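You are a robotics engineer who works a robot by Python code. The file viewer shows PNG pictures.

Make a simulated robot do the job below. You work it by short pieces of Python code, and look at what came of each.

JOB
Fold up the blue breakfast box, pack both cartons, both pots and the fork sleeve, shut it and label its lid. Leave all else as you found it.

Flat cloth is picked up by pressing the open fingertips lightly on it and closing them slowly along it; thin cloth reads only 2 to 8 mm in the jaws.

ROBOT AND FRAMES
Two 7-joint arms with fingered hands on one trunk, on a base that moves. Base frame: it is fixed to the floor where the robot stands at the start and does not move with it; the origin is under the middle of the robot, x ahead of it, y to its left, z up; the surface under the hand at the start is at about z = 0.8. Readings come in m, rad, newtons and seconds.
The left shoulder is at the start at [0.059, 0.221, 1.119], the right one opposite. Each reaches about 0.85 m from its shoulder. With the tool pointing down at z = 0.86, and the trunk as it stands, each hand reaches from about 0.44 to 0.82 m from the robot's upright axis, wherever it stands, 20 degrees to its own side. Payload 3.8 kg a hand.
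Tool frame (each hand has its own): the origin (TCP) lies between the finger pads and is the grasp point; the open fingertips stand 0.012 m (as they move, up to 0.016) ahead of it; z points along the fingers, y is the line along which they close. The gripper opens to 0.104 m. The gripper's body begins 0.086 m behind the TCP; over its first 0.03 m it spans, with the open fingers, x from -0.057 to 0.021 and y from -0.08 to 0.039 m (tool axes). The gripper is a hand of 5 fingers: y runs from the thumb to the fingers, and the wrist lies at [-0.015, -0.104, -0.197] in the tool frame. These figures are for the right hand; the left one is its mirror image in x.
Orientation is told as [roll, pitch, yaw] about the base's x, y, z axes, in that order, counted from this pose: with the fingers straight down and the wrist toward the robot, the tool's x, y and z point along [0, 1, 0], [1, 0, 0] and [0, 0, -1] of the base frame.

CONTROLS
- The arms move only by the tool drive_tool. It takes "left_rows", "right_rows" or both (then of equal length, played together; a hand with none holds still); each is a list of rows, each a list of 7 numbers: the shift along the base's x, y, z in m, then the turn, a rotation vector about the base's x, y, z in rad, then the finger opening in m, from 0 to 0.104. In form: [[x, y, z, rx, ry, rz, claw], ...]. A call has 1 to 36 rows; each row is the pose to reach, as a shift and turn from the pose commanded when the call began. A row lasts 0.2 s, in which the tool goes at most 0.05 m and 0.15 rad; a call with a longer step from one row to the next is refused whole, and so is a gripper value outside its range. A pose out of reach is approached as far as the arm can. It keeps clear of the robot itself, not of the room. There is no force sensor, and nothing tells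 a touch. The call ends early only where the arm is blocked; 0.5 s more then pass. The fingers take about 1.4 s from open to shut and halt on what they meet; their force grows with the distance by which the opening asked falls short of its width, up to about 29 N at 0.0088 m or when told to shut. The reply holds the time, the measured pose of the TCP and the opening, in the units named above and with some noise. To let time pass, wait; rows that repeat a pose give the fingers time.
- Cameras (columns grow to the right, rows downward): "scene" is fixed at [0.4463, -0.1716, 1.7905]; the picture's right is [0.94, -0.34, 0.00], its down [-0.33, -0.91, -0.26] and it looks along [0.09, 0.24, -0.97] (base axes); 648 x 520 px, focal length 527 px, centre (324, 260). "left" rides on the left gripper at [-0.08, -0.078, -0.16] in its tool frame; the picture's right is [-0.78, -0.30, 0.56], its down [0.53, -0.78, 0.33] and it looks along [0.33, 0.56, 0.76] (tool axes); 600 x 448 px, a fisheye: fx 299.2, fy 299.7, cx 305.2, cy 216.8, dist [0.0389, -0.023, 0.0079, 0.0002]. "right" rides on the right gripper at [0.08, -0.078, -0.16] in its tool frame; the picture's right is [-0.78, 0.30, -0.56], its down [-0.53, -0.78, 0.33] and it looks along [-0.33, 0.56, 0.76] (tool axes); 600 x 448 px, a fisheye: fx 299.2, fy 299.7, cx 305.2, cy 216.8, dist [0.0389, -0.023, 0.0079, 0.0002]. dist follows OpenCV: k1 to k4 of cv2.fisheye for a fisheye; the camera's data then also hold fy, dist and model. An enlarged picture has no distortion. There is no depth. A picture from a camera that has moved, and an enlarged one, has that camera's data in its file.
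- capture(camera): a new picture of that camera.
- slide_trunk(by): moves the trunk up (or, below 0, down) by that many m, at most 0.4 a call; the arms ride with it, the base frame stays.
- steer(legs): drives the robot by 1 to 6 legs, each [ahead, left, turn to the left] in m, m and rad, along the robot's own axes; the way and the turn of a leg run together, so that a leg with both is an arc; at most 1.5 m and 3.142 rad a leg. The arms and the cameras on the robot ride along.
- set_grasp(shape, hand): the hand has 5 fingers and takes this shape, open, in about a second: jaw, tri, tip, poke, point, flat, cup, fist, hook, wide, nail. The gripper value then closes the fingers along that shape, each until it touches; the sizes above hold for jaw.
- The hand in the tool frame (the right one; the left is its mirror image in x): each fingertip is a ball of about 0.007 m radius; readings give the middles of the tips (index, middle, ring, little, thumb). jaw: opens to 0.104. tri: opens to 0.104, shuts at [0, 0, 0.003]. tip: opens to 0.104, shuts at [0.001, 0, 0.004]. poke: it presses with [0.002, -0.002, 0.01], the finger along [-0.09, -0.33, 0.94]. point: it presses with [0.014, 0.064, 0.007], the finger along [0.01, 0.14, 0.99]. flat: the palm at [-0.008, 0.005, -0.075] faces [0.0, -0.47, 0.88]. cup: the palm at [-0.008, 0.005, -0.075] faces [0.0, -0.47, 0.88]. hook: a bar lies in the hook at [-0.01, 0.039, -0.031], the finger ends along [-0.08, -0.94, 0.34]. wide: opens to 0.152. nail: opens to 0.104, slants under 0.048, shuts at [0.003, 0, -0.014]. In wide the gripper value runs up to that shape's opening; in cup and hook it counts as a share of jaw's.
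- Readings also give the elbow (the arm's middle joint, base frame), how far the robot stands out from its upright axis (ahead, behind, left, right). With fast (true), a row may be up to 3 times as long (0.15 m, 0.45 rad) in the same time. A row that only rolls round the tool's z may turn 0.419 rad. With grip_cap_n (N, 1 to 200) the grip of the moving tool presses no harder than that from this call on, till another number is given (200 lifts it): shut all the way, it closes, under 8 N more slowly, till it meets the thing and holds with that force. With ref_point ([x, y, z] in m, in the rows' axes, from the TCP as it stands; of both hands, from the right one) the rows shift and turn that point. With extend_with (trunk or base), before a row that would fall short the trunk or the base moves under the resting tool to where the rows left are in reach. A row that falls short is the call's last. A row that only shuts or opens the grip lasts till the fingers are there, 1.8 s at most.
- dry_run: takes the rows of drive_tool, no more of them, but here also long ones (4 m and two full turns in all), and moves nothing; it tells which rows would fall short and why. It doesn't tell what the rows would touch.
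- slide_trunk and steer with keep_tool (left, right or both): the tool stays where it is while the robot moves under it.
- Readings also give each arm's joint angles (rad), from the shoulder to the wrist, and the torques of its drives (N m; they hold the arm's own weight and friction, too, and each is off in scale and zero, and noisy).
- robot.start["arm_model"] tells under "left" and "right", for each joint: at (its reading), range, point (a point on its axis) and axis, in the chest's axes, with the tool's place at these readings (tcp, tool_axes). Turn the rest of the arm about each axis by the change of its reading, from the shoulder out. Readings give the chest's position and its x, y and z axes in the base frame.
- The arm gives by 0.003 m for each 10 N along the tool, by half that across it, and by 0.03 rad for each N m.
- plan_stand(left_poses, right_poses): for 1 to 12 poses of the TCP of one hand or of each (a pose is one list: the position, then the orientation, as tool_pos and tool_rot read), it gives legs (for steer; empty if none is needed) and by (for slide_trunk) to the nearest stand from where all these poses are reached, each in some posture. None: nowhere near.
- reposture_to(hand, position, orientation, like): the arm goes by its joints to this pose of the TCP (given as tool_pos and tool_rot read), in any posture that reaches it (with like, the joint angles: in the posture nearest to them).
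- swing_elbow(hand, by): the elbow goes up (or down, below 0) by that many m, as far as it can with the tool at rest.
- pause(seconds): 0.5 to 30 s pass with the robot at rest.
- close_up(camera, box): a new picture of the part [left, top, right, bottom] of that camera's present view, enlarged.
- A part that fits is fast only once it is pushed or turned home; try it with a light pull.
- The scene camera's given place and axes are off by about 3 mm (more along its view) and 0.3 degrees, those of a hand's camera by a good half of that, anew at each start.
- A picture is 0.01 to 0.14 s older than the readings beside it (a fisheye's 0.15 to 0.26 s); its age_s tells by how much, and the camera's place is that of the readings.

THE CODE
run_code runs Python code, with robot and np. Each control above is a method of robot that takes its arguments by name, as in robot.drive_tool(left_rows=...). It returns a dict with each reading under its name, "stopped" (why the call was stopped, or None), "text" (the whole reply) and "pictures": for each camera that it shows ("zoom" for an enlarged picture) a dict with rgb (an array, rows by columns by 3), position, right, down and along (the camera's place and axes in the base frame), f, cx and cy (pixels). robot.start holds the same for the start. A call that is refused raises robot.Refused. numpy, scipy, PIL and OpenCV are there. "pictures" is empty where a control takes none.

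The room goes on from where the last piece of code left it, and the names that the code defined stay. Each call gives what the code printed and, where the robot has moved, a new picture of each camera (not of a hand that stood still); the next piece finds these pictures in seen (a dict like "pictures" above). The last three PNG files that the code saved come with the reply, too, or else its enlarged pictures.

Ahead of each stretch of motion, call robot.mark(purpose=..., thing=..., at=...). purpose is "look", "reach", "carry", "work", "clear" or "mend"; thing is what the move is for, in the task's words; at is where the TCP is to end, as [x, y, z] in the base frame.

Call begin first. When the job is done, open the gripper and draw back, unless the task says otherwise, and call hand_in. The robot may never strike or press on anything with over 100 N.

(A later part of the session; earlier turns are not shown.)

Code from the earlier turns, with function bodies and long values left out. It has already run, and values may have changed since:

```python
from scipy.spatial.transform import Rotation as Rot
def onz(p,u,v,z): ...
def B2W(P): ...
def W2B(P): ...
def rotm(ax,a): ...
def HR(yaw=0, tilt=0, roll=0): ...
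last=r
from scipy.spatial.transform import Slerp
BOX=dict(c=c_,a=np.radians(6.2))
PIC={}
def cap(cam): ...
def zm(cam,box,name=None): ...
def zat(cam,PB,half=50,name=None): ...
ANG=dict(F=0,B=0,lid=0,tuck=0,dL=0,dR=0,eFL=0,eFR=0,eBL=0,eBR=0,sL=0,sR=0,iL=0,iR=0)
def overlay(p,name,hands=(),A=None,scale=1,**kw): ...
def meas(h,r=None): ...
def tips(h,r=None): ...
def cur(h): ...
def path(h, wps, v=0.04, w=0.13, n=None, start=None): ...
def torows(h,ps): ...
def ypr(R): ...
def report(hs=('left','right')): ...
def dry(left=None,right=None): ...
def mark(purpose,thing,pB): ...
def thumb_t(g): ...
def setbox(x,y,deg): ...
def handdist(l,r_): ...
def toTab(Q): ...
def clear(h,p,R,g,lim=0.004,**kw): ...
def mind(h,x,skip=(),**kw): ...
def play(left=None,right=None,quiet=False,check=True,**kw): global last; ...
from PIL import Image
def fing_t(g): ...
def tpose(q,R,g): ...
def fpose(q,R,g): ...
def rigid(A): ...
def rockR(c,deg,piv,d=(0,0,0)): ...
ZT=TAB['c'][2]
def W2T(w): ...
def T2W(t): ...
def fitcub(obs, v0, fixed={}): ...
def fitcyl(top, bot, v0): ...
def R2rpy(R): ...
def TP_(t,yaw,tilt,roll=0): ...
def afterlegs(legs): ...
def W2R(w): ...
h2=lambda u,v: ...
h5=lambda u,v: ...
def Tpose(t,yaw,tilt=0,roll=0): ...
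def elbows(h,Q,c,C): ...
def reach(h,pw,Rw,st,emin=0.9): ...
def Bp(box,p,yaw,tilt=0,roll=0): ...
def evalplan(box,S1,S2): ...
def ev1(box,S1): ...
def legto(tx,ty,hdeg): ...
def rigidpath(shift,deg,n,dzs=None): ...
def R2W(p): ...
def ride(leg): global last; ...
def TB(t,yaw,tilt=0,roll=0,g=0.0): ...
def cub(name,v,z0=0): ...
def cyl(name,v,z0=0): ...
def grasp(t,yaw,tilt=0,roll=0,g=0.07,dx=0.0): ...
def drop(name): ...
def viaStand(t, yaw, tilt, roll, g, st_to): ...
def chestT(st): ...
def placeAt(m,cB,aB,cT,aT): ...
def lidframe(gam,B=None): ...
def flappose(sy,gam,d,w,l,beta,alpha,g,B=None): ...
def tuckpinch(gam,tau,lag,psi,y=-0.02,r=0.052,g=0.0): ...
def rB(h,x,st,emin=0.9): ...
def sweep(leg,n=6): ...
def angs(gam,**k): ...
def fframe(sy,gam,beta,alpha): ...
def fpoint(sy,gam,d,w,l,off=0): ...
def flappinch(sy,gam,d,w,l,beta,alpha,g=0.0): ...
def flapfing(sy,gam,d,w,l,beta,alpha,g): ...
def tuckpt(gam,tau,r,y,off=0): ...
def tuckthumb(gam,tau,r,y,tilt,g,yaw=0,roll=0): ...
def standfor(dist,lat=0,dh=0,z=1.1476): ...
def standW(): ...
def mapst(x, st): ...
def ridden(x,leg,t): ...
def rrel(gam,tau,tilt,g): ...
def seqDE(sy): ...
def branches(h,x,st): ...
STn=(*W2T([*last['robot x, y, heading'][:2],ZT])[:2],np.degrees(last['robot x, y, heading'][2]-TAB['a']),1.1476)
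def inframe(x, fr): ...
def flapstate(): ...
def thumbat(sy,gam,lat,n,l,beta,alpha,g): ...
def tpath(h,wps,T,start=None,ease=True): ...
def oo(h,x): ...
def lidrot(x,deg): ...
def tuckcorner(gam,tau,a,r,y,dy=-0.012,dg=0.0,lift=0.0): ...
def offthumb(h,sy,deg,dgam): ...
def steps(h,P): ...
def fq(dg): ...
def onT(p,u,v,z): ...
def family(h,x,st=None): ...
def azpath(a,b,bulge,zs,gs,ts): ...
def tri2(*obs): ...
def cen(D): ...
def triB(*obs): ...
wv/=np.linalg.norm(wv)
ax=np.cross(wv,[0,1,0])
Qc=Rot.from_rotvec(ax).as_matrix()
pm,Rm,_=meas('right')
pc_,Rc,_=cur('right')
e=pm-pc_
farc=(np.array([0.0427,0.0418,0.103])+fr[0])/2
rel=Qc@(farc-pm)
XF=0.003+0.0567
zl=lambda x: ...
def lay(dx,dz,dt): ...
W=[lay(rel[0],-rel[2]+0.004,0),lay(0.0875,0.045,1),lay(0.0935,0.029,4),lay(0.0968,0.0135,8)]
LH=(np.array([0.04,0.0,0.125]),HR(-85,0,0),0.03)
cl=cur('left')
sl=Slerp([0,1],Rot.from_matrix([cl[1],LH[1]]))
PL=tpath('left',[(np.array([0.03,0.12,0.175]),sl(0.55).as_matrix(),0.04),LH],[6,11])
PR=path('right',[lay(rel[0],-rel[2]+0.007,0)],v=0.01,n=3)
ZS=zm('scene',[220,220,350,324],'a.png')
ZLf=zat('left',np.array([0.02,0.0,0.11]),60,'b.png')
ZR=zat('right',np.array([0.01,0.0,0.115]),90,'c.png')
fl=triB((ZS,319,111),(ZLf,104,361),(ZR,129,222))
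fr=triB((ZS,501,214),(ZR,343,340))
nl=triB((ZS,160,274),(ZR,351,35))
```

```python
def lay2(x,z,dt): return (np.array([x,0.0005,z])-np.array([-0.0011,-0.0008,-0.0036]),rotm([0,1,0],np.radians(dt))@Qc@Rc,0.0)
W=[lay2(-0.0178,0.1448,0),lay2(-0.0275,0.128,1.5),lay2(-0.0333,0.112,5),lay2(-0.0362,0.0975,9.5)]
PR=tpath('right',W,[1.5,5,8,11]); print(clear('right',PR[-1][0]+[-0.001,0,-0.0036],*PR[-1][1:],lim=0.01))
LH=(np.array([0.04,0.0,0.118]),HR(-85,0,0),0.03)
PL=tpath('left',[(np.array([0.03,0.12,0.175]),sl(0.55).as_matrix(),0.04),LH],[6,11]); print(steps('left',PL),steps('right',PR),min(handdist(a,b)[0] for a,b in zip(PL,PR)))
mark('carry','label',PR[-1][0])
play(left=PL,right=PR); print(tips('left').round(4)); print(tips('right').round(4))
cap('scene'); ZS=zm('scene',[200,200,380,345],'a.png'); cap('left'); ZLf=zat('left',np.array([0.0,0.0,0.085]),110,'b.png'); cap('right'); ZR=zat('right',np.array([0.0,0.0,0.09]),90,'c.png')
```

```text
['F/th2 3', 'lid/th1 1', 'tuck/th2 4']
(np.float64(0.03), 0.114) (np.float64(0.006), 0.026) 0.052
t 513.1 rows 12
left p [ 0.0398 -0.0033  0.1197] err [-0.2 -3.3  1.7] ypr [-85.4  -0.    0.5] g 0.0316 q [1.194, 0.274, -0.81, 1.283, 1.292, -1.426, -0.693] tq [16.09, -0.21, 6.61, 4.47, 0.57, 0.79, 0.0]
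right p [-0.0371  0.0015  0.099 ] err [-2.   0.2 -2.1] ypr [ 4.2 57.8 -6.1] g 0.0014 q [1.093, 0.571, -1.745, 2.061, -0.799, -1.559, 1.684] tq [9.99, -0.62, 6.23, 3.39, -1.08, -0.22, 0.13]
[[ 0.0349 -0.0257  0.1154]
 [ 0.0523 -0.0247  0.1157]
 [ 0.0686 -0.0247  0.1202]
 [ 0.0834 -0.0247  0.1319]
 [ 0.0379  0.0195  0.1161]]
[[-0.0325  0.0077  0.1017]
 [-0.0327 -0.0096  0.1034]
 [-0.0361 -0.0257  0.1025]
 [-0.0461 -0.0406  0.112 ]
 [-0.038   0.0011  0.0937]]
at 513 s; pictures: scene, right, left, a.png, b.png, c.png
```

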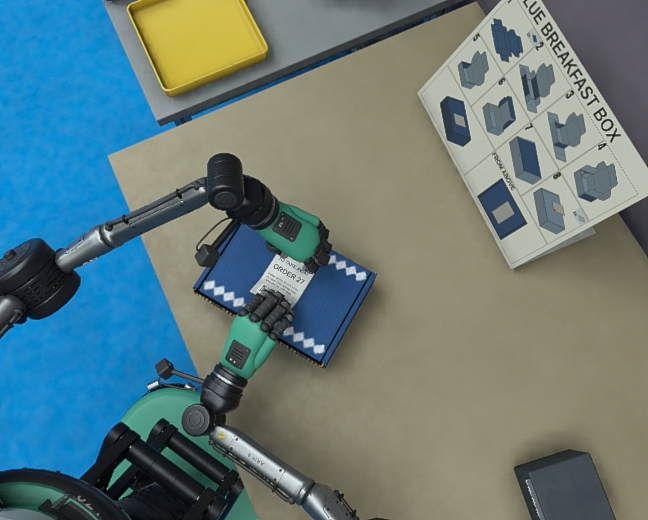

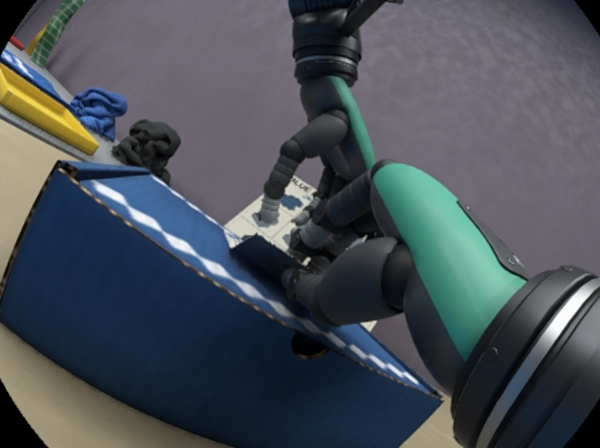

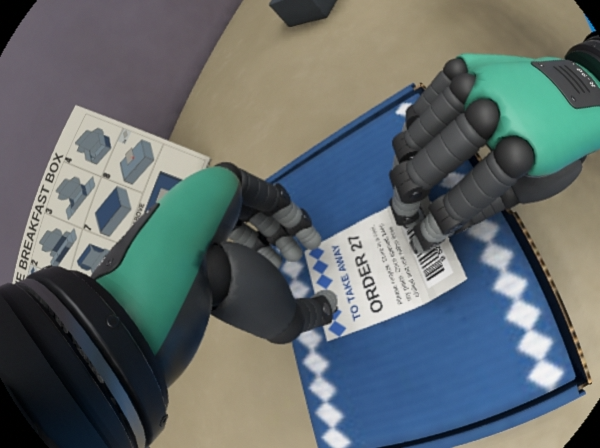

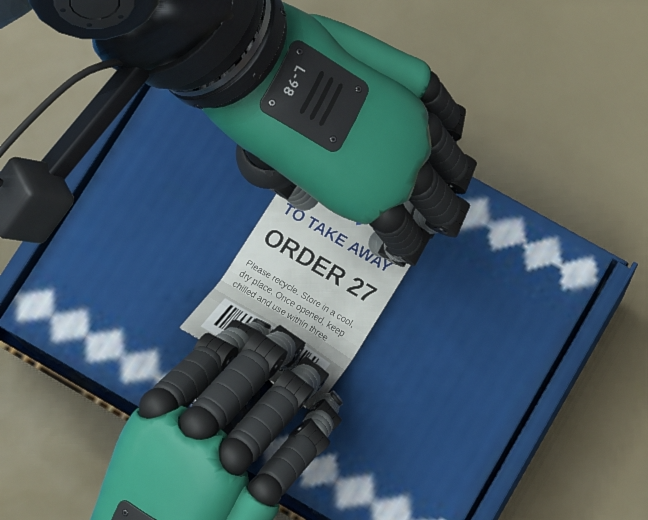

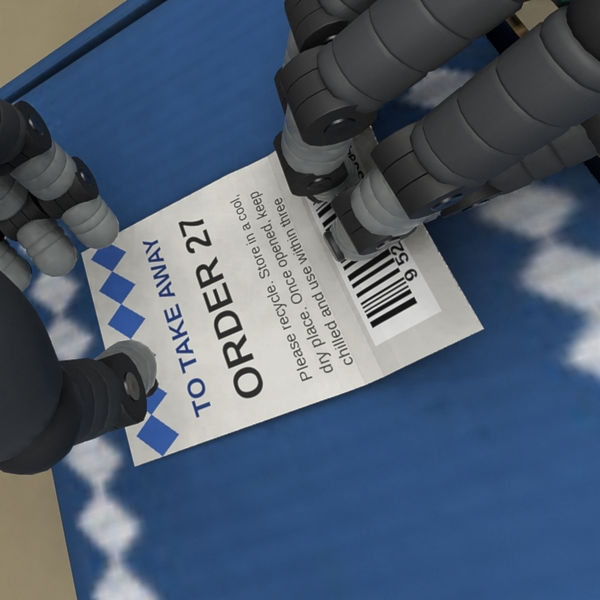

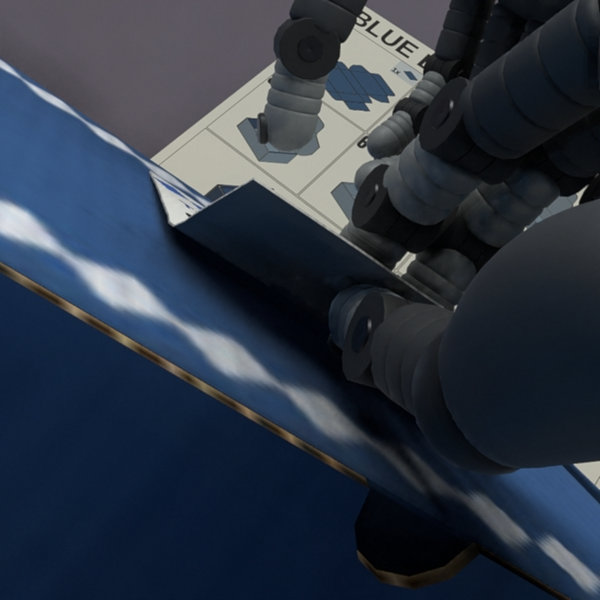

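```python
print('far-left',W2B(onz(ZLf,135,467,ZT+0.083)).round(4),triB((ZLf,135,467),(ZR,149,168)),'near-left',triB((ZLf,484,328),(ZS,180,327),(ZR,252,181)))
p,R,g=cur('left'); TK=(p+[0.001,0.003,-0.028],R,g)
PL=tpath('left',[(p+[0.001,0.003,-0.02],R,g),TK],[2,4])
mark('work','label',TK[0])
play(left=PL); print(tips('left').round(4))
cap('left'); ZLf=zat('left',np.array([0.0,0.0,0.085]),110,'b.png'); cap('right'); ZR=zat('right',np.array([0.0,0.0,0.09]),90,'c.png')
```

```text
far-left [0.0594 0.0394 0.083 ] (array([0.0591, 0.0398, 0.0836]), [0.3, 0.3]) near-left (array([-0.047 ,  0.0403,  0.1038]), [1.1, 1.2, 0.5])
t 514.7 rows 5
left p [0.0401 0.0014 0.0941] err [-0.9 -1.6  4.1] ypr [-85.4   0.1   0.6] g 0.0318 q [1.15, 0.281, -0.817, 1.274, 1.279, -1.389, -0.73] tq [13.51, 0.37, 4.57, 2.69, 0.08, 0.12, -0.11]
[[ 0.0351 -0.0209  0.0898]
 [ 0.0526 -0.0199  0.0901]
 [ 0.0689 -0.0199  0.0947]
 [ 0.0836 -0.0199  0.1064]
 [ 0.0382  0.0243  0.0905]]
at 515 s; pictures: scene, left, b.png, c.png
```

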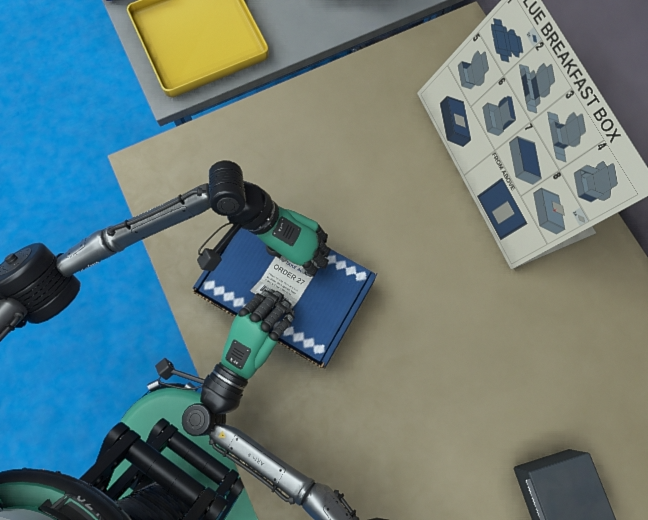

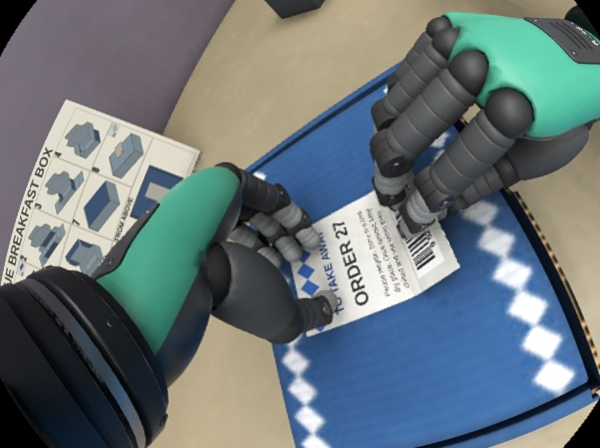

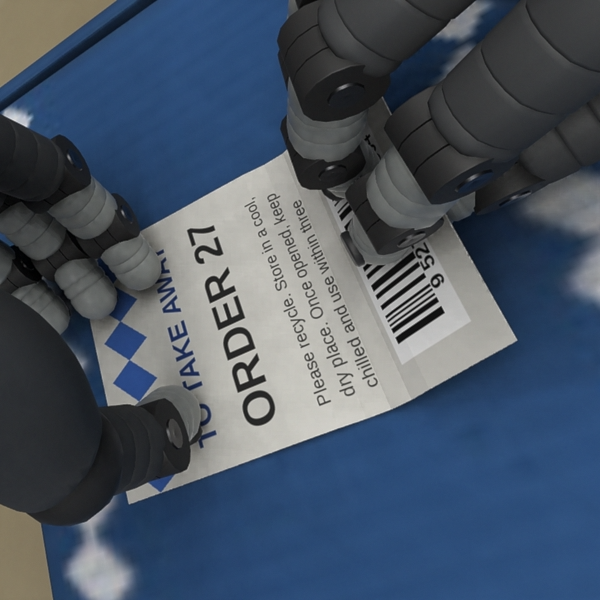

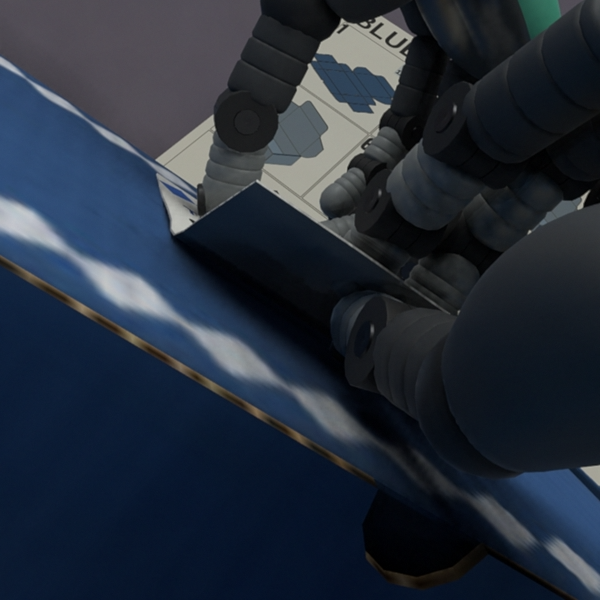

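```python
cap('scene'); ZS=zm('scene',[170,180,400,385]); print('front wall top',[W2B(onz(ZS,u,v,ZT+0.083)).round(4) for u,v in ((89,283),(425,477))])
p,R,g=cur('right'); tq=p+R@thumb_t(0)
RB=HR(0,50,0); BL=fpose([-0.0965-0.0075+0.001,0.003,0.058+0.002],RB,0.0)
W=[tpose(tq,R,0.014),tpose(tq+[-0.03,0,0.001],R,0.014),tpose(tq+[-0.075,0,0.0],HR(0,54,0),0.01),(BL[0]+[-0.006,0,0.008],RB,0.0),BL]
PR=tpath('right',W,[1.5,4,6.5,8.5,10]); print(steps('right',PR),[mind('right',(x[0]+[-0.002,0,-0.002],x[1],x[2]),F=86.5) for x in PR])
dry(right=PR)
```

```text
front wall top [array([-0.0942,  0.1306,  0.083 ]), array([-0.0932, -0.1348,  0.083 ])]
(np.float64(0.022), 0.037) [(0.0, 'lid/th'), (-0.0, 'lid/th'), (0.001, 'lid/th'), (0.001, 'lid/th'), (0.001, 'lid/th'), (0.001, 'F/th'), (0.01, 'F/th'), (0.003, 'F/idx'), (0.009, 'F/idx'), (0.006, 'F/idx'), (0.003, 'F/idx')]
11 every row is in reach
right fingertips at the last pose, as now bent (base frame): [[0.366, -0.017, 0.86], [0.375, -0.029, 0.861], [0.384, -0.045, 0.861], [0.388, -0.062, 0.869], [0.364, -0.026, 0.852]]
at 515 s; pictures: scene, 1400_zoom.png
```

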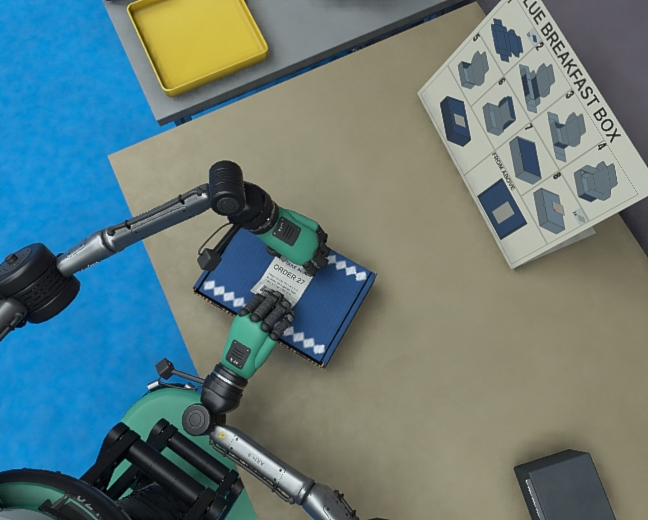

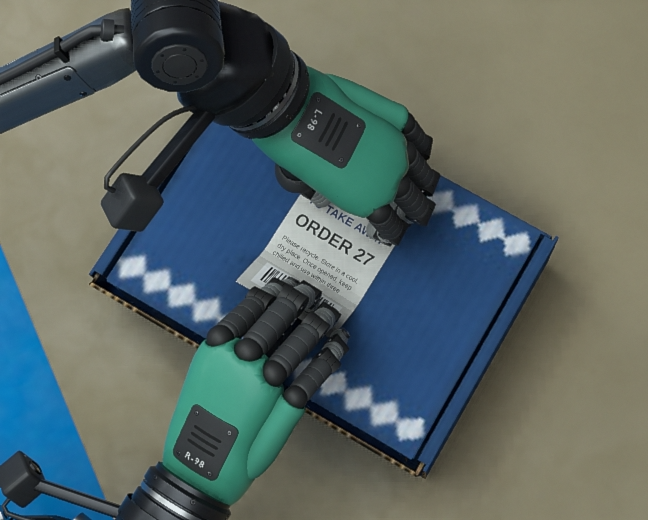

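```python
BL=fpose([-0.1002,0.003,0.060],RB,0.0)
W=[tpose(tq+[0,0,0.001],R,0.014),tpose(tq+[-0.03,0,0.003],R,0.014),tpose(tq+[-0.078,0,0.002],HR(0,54,0),0.01),(BL[0]+[-0.008,0,0.008],RB,0.0),BL]
PR=tpath('right',W,[1.5,4,6.5,8.5,10])
mark('clear','label',BL[0])
play(right=PR); print(tips('right').round(4))
cap('left'); ZLf=zat('left',np.array([-0.03,0.0,0.085]),120,'b.png'); cap('right'); ZR=zat('right',np.array([-0.08,0.0,0.075]),100,'c.png'); cap('scene'); ZS=zm('scene',[170,180,400,385],'a.png')
```

```text
t 517.4 rows 11
right p [-0.1116  0.0025  0.0758] err [-3.8 -0.5 18.6] ypr [-0.9 52.7  0.6] g 0.0028 q [0.981, 0.602, -1.803, 2.21, -0.857, -1.669, 1.682] tq [-5.82, 3.79, -7.92, -5.05, 8.05, 1.81, 0.18]
[[-0.1     0.009   0.0831]
 [-0.0992 -0.0086  0.0838]
 [-0.104  -0.0257  0.0833]
 [-0.1186 -0.039   0.0863]
 [-0.1086  0.0012  0.0861]]
at 517 s; pictures: scene, right, b.png, c.png, a.png
```

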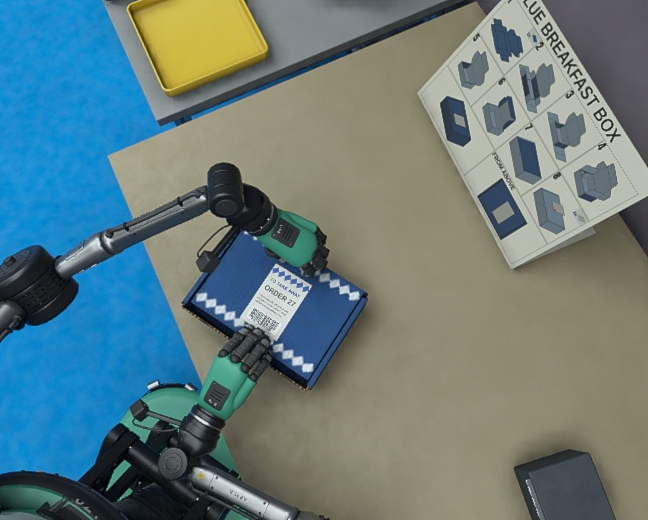

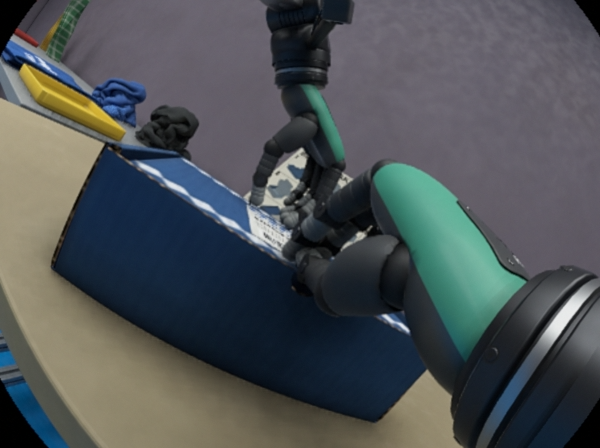

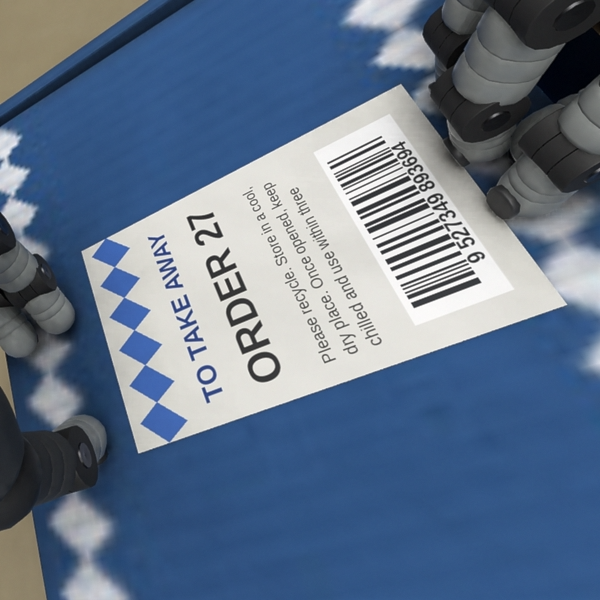

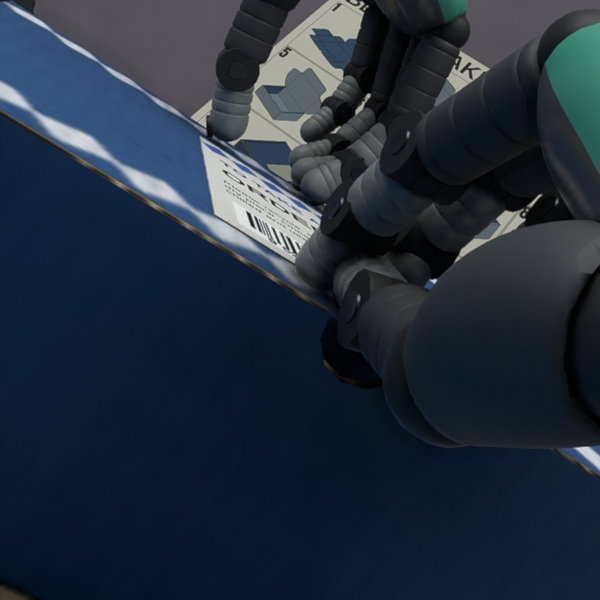

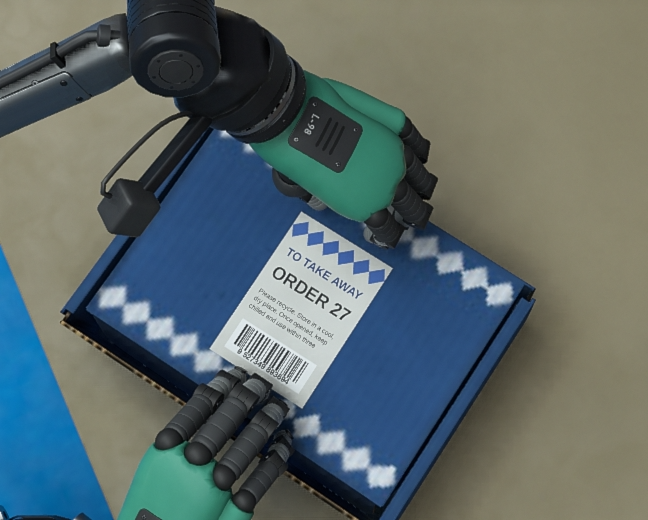

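```python
p,R,g=cur('right'); UP=(p+[-0.003,0,0.045],R,0.0)
PR=tpath('right',[UP],[3])
mark('mend','lid of the box',UP[0])
play(right=PR); print(tips('right').round(4)); report(('left',)); print(tips('left').round(4))
cap('left'); ZLf=zat('left',np.array([-0.04,0.0,0.085]),130,'b.png'); cap('right'); Image.fromarray(PIC['right']['rgb']).save('c.png'); cap('scene'); ZS=zm('scene',[160,200,400,400],'a.png')
```

```text
t 518.8 rows 4
right p [-0.1121  0.0031  0.0998] err [-1.4  0.1 -2.4] ypr [-0.4 50.4  0.5] g 0.0002 q [1.014, 0.623, -1.758, 2.302, -0.766, -1.679, 1.614] tq [8.83, -0.33, 5.3, 4.5, -1.26, 0.01, 0.17]
[[-0.1047  0.0088  0.1033]
 [-0.1057 -0.0082  0.1025]
 [-0.1086 -0.0244  0.1039]
 [-0.1181 -0.0384  0.1111]
 [-0.1122  0.0015  0.1018]]
left p [0.0389 0.0009 0.0927] err [-2.1 -2.1  2.7] ypr [-85.4  -0.    0.5] g 0.0279 q [1.15, 0.281, -0.817, 1.276, 1.279, -1.389, -0.728] tq [14.36, -0.44, 4.75, 3.21, 0.2, 0.33, -0.1]
[[ 0.0347 -0.0213  0.088 ]
 [ 0.0521 -0.0196  0.0891]
 [ 0.0677 -0.0205  0.0932]
 [ 0.0825 -0.0205  0.1049]
 [ 0.0358  0.0225  0.09  ]]
at 519 s; pictures: scene, right, b.png, c.png, a.png
```

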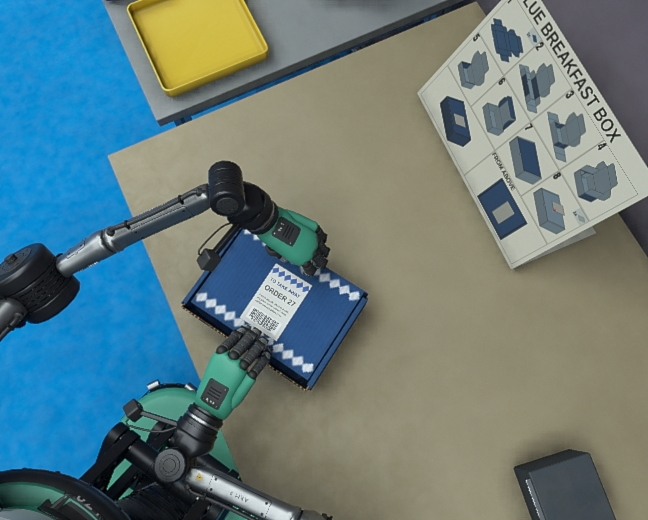

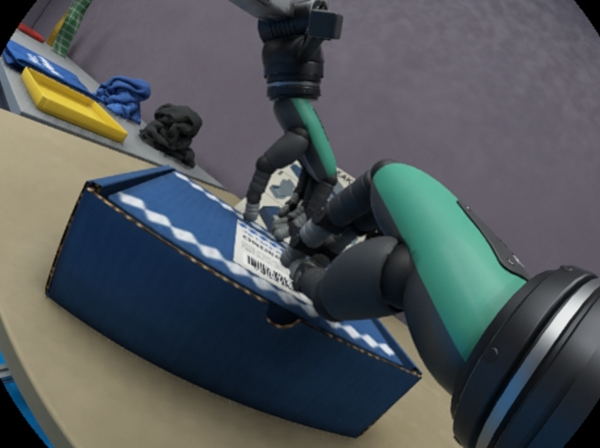

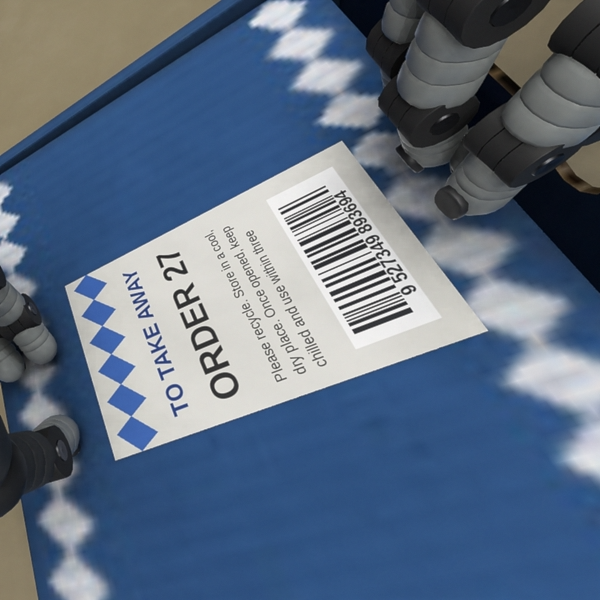

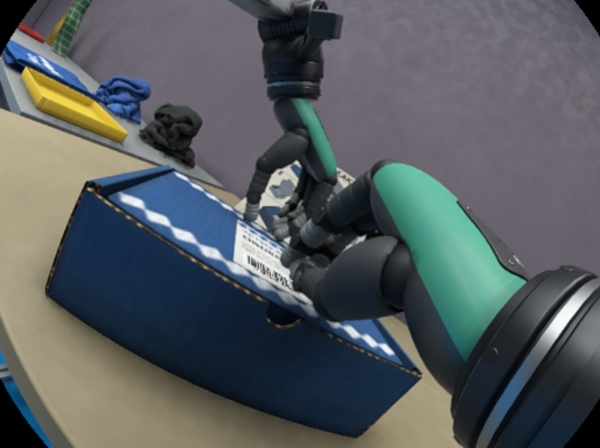

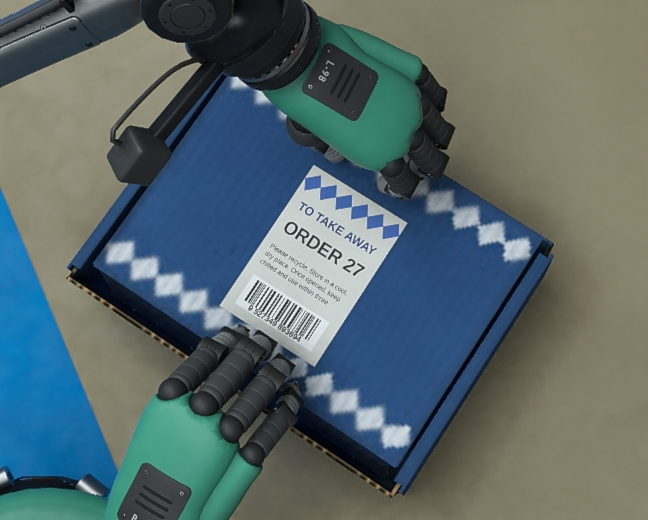

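```python
Z2=zm('scene',[170,270,260,342],'a.png'); Z3=zm('scene',[280,320,370,392],'b.png'); Z4=zm('scene',[310,255,390,319],'c.png')
print('label',triB((ZS,314,164),(ZLf,115,460)),triB((ZS,407,222),(ZLf,65,286)),triB((ZS,219,305),(ZLf,488,331)),triB((ZS,314,367),(ZLf,341,141)),sep='\n')
print('diamonds',[W2B(onz(ZS,u,v,ZT+z)).round(4) for u,v,z in ((121,252,0.077),(395,436,0.077),(517,249,0.082))])
```

```text
label
(array([0.0238, 0.0321, 0.075 ]), [0.0, 0.0])
(array([ 0.0191, -0.0444,  0.0792]), [0.5, 0.5])
(array([-0.0926,  0.0374,  0.0771]), [1.8, 1.8])
(array([-0.0961, -0.0394,  0.0772]), [1.2, 1.2])
diamonds [array([-0.0936,  0.1128,  0.077 ]), array([-0.107 , -0.1086,  0.077 ]), array([ 0.0397, -0.1179,  0.082 ])]
at 519 s; pictures: a.png, b.png, c.png
```

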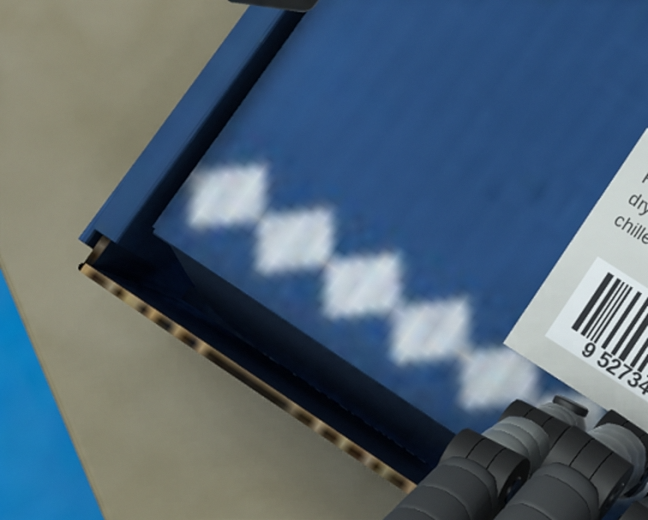

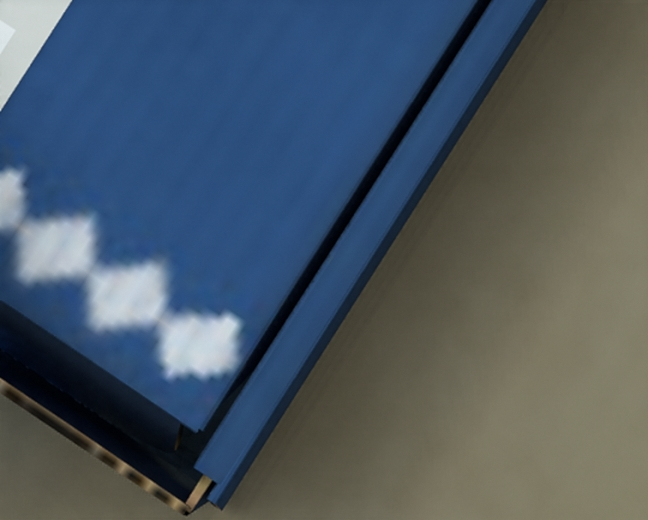

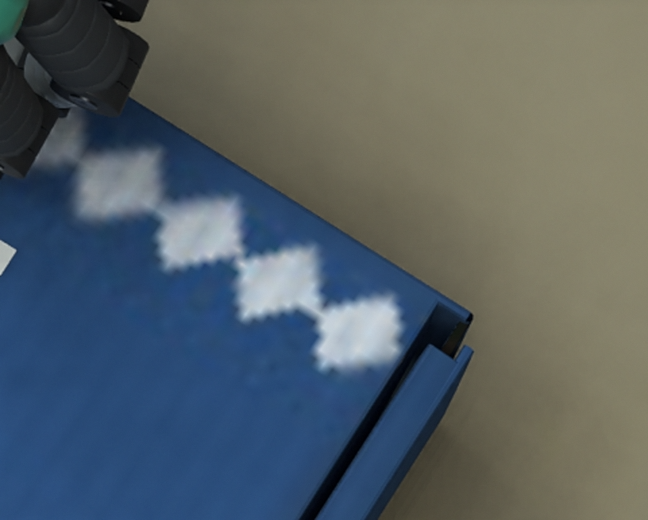

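```python
BOLD=(BOX['c'].copy(),BOX['a'])
pts={'sideFL':(Z2,80,238,0.087),'sideFR':(Z3,221,510,0.087),'sideBR':(Z4,473,351,0.087),'backR':(Z4,473,317,0.083),'frontL':(Z2,79,267,0.083),'frontR':(Z3,187,514,0.083),'lidFL':(Z2,153,230,0.076),'lidFR':(Z3,199,432,0.076),'lidBR':(Z4,436,305,0.083),'dFL':(Z2,228,195,0.0765),'dFR':(Z3,199,345,0.0765),'dBR':(Z4,358,332,0.082)}
Q={k:W2B(onz(p,u,v,ZT+z)) for k,(p,u,v,z) in pts.items()}
d=Q['sideFL']-Q['sideFR']; yaw=np.arctan2(d[1],d[0])-np.pi/2; cen_=(Q['sideFL']+Q['sideBR'])/2; w=B2W(cen_); setbox(w[0],w[1],np.degrees(BOX['a']+yaw)); print(BOX,cen_,np.degrees(yaw),toTab(np.zeros(3)),[toTab(np.array([-0.0915,s*0.133,0])).round(3) for s in (1,-1)])
for k,(p,u,v,z) in pts.items(): print(k,W2B(onz(p,u,v,ZT+z)).round(4))
print('label',[W2B(onz(ZS,u,v,ZT+z)).round(4) for u,v,z in ((314,164,0.081),(407,222,0.081),(219,305,0.077),(314,367,0.077))])
print(tips('left').round(4)); print(tips('right').round(4)); print(W2R(BOX['c']),np.degrees(BOX['a']-last['robot x, y, heading'][2]))
ANG.update(B=84.5,F=88,lid=97.8); overlay(ZS,'a.png'); overlay(PIC['right'],'b.png',scale=1.5)
```

```text
{'c': array([0.42605482, 0.01913428, 0.8038    ]), 'a': np.float64(0.6478455223616976)} [-0.03684927 -0.00318765  0.087     ] -3.4511857922265343 [ 0.06134643 -0.17432194  0.        ] [array([-0.085, -0.107,  0.   ]), array([ 0.051, -0.335,  0.   ])]
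sideFL [-0.0921  0.133   0.087 ]
sideFR [-0.0921 -0.1354  0.087 ]
sideBR [ 0.0921 -0.133   0.087 ]
backR [ 0.0993 -0.1289  0.083 ]
frontL [-0.0979  0.1302  0.083 ]
frontR [-0.0971 -0.1292  0.083 ]
lidFL [-0.0808  0.123   0.076 ]
lidFR [-0.0801 -0.121   0.076 ]
lidBR [ 0.0971 -0.1209  0.083 ]
dFL [-0.0639  0.1128  0.0765]
dFR [-0.0635 -0.11    0.0765]
dBR [ 0.0831 -0.1099  0.082 ]
label [array([0.0574, 0.0376, 0.081 ]), array([ 0.0585, -0.0378,  0.081 ]), array([-0.0567,  0.0362,  0.077 ]), array([-0.0558, -0.04  ,  0.077 ])]
[[ 0.0725 -0.0137  0.088 ]
 [ 0.0898 -0.011   0.0891]
 [ 0.1054 -0.011   0.0932]
 [ 0.1202 -0.0101  0.1049]
 [ 0.071   0.03    0.09  ]]
[[-0.0685  0.0079  0.1033]
 [-0.0684 -0.0091  0.1025]
 [-0.0704 -0.0255  0.1039]
 [-0.079  -0.0401  0.1111]
 [-0.0755  0.0002  0.1018]]
[ 0.49176415 -0.01314043  0.8038    ] 0.5641068784269447
at 519 s; pictures: a.png, b.png
```

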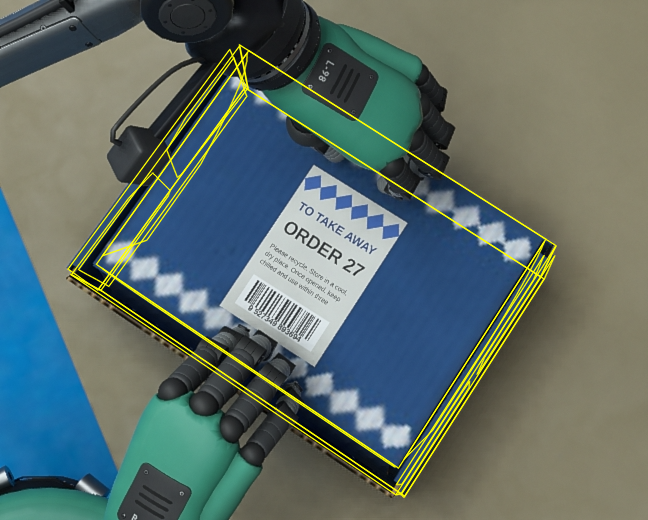

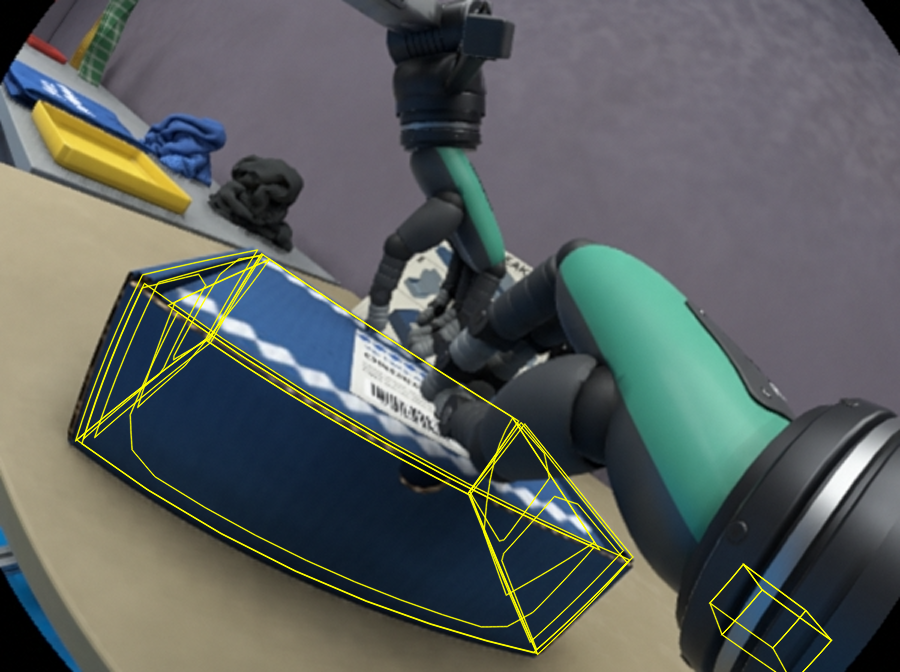

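```python
ANG.update(B=84.5,F=86,lid=97.8,tuck=80)
c=cur('right'); print(c[0],ypr(c[1]))
for yaw,tilt in ((0,50),(-20,50),(-30,45),(-20,35),(-35,35),(-30,60)):
    R=HR(yaw,tilt,0); x=fpose([-0.113,0.003,0.06],R,0.0); u=fpose([-0.116,0.003,0.10],R,0.0)
    t=robot.dry_run(right_rows=torows('right',path('right',[u,x])))['text']
    print(yaw,tilt,branches('right',x,STn)[0],branches('right',u,STn)[0],mind('right',x),t.split('\n')[0][:150])
```

```text
[-0.07415286  0.00172691  0.10220884] [ 3.5 50.  -0. ]
0 50 (0.25, [0.7, 0.6, -1.7, 2.3, -1.1, -1.7, 1.5]) (0.15, [0.8, 0.6, -1.7, 2.4, -1.0, -1.8, 1.4]) (0.011, 'F/idx') every row is in reach
-20 50 (0.47, [-0.0, 0.2, -1.1, 2.0, -1.6, -1.4, 1.3]) (0.37, [0.2, 0.2, -1.2, 2.1, -1.5, -1.6, 1.2]) (0.008, 'F/idx') every row is in reach
-30 45 (0.14, [0.3, 0.1, -1.3, 2.0, -1.4, -1.9, 1.3]) None (0.008, 'F/idx') every row is in reach
-20 35 (0.34, [0.1, 0.1, -1.1, 2.2, -1.2, -1.6, 1.1]) (0.27, [0.2, 0.1, -1.2, 2.2, -1.2, -1.7, 1.0]) (0.007, 'F/idx') every row is in reach
-35 35 None None (0.004, 'F/idx') every row is in reach
-30 60 (0.26, [0.2, 0.1, -1.2, 1.8, -1.7, -1.7, 1.4]) (0.23, [0.2, 0.1, -1.3, 1.9, -1.7, -1.8, 1.3]) (0.007, 'F/idx') every row is in reach
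at 519 s; pictures: scene
```

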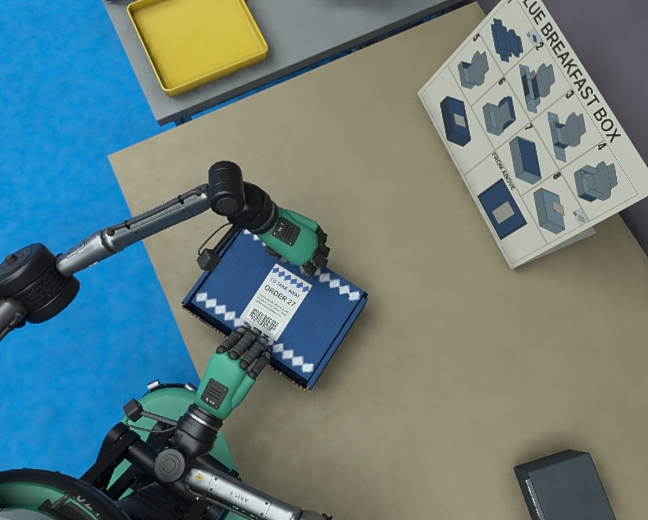

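```python
RB=HR(-4,50,0); pl,Rl,gl=cur('left'); tl=tips('left'); dl=np.array([0.1113-tl[[0,4],0].mean(),-0.008,0]); print(dl,pl)
WL=[(pl+[0.002,0,0.016],Rl,gl),(pl+dl*[0.6,0.6,0]+[0,0,0.018],Rl,gl),(pl+dl+[0.003,0,0.01],Rl,gl),(pl+dl+[0.001,0,-0.016],Rl,gl),(pl+dl+[0.0005,0,-0.016],Rl,gl)]
PL=tpath('left',WL,[1.5,3,4.5,7,12])
WR=[fpose([-0.09,0.004,0.114],RB,0.006),fpose([-0.116,0.004,0.108],RB,0.008),fpose([-0.113,0.004,0.066],RB,0.008),fpose([-0.103,0.004,0.064],RB,0.008),fpose([-0.0805,0.004,0.064],RB,0.008)]
PR=tpath('right',WR,[1.5,3,6,7.5,12])
print([mind('left',(x[0]+[-0.001,-0.002,0.0017],x[1],x[2])) for x in PL]); print([mind('right',(x[0]+[-0.0015,0,-0.0024],x[1],x[2])) for x in PR]); print(steps('left',PL),steps('right',PR))
dry(PL,PR)
```

```text
[ 0.03952448 -0.008       0.        ] [0.0773356  0.01086281 0.09      ]
[(0.004, 'lid/mid'), (0.013, 'lid/mid'), (0.015, 'lid/idx'), (0.014, 'lid/idx'), (0.014, 'lid/idx'), (0.007, 'B/th'), (0.005, 'B/th'), (0.005, 'lid/th'), (0.005, 'lid/th'), (0.005, 'lid/th'), (0.005, 'lid/th'), (0.005, 'lid/th'), (0.005, 'lid/th')]
[(0.011, 'F/th'), (0.007, 'F/th'), (0.021, 'F/idx'), (0.018, 'F/idx'), (0.01, 'F/idx'), (0.01, 'F/idx'), (0.007, 'F/idx'), (-0.0, 'F/idx'), (-0.006, 'F/idx'), (-0.008, 'F/mid'), (-0.008, 'F/ring'), (-0.007, 'F/lit'), (-0.009, 'F/lit')]
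(np.float64(0.017), 0.0) (np.float64(0.022), 0.087)
13 every row is in reach
left fingertips at the last pose, as now bent (base frame): [[0.528, 0.07, 0.874], [0.54, 0.083, 0.874], [0.552, 0.093, 0.879], [0.564, 0.102, 0.891], [0.501, 0.104, 0.875]]
right fingertips at the last pose, as now bent (base frame): [[0.353, -0.024, 0.862], [0.363, -0.038, 0.862], [0.368, -0.054, 0.863], [0.368, -0.071, 0.87], [0.351, -0.033, 0.861]]
at 519 s; pictures: scene
```

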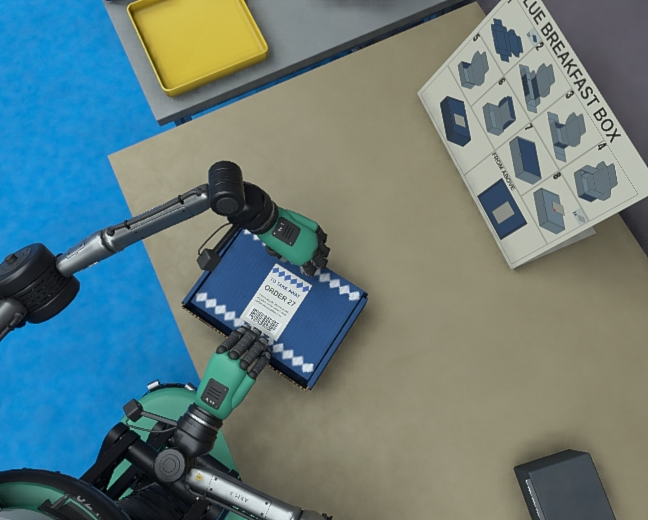

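```python
WL=[(pl+[0.002,0,0.016],Rl,gl),(pl+dl*[0.6,0.6,0]+[0,0,0.018],Rl,gl),(pl+dl+[0.006,0,0.01],Rl,gl),(pl+dl+[0.004,0,-0.016],Rl,gl),(pl+dl+[0.0005,0,-0.016],Rl,gl)]
PL=tpath('left',WL,[1.5,3,4.5,7,12])
WR[0]=fpose([-0.088,0.004,0.118],RB,0.006); WR[1]=fpose([-0.118,0.004,0.111],RB,0.008); WR[2]=fpose([-0.115,0.004,0.066],RB,0.008)
PR=tpath('right',WR,[1.5,3,6,7.5,12])
mark('mend','blue breakfast box',PR[-1][0])
play(left=PL,right=PR); print(tips('left').round(4)); print(tips('right').round(4))
cap('left'); ZLf=zat('left',np.array([0.0,0.0,0.085]),130,'b.png'); cap('right'); Image.fromarray(PIC['right']['rgb']).save('c.png'); cap('scene'); ZS=zm('scene',[160,200,400,400],'a.png')
```

```text
t 521.7 rows 13
left p [0.1171 0.0022 0.0734] err [-0.3 -0.7 -0.6] ypr [-81.9  -0.1   0.6] g 0.0307 q [1.236, 0.155, -0.822, 0.965, 1.281, -1.34, -0.887] tq [17.08, -2.0, 4.88, 4.74, 1.21, -0.46, -0.01]
right p [-0.0939  0.0047  0.0572] err [-3.3  0.  -0.9] ypr [-4.7 50.5  0.9] g 0.0072 q [0.63, 0.517, -1.566, 2.154, -1.038, -1.662, 1.524] tq [8.21, 0.94, 5.66, 3.85, -0.97, -0.12, 0.16]
[[ 0.1148 -0.0204  0.0691]
 [ 0.1308 -0.0189  0.0699]
 [ 0.1471 -0.0174  0.0739]
 [ 0.1618 -0.0165  0.0856]
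 [ 0.1148  0.0247  0.0704]]
[[-0.0854  0.0101  0.0617]
 [-0.0863 -0.0072  0.0614]
 [-0.0888 -0.0233  0.0654]
 [-0.0977 -0.0379  0.0742]
 [-0.0984  0.0046  0.0458]]
at 522 s; pictures: scene, right, left, b.png, c.png, a.png
```

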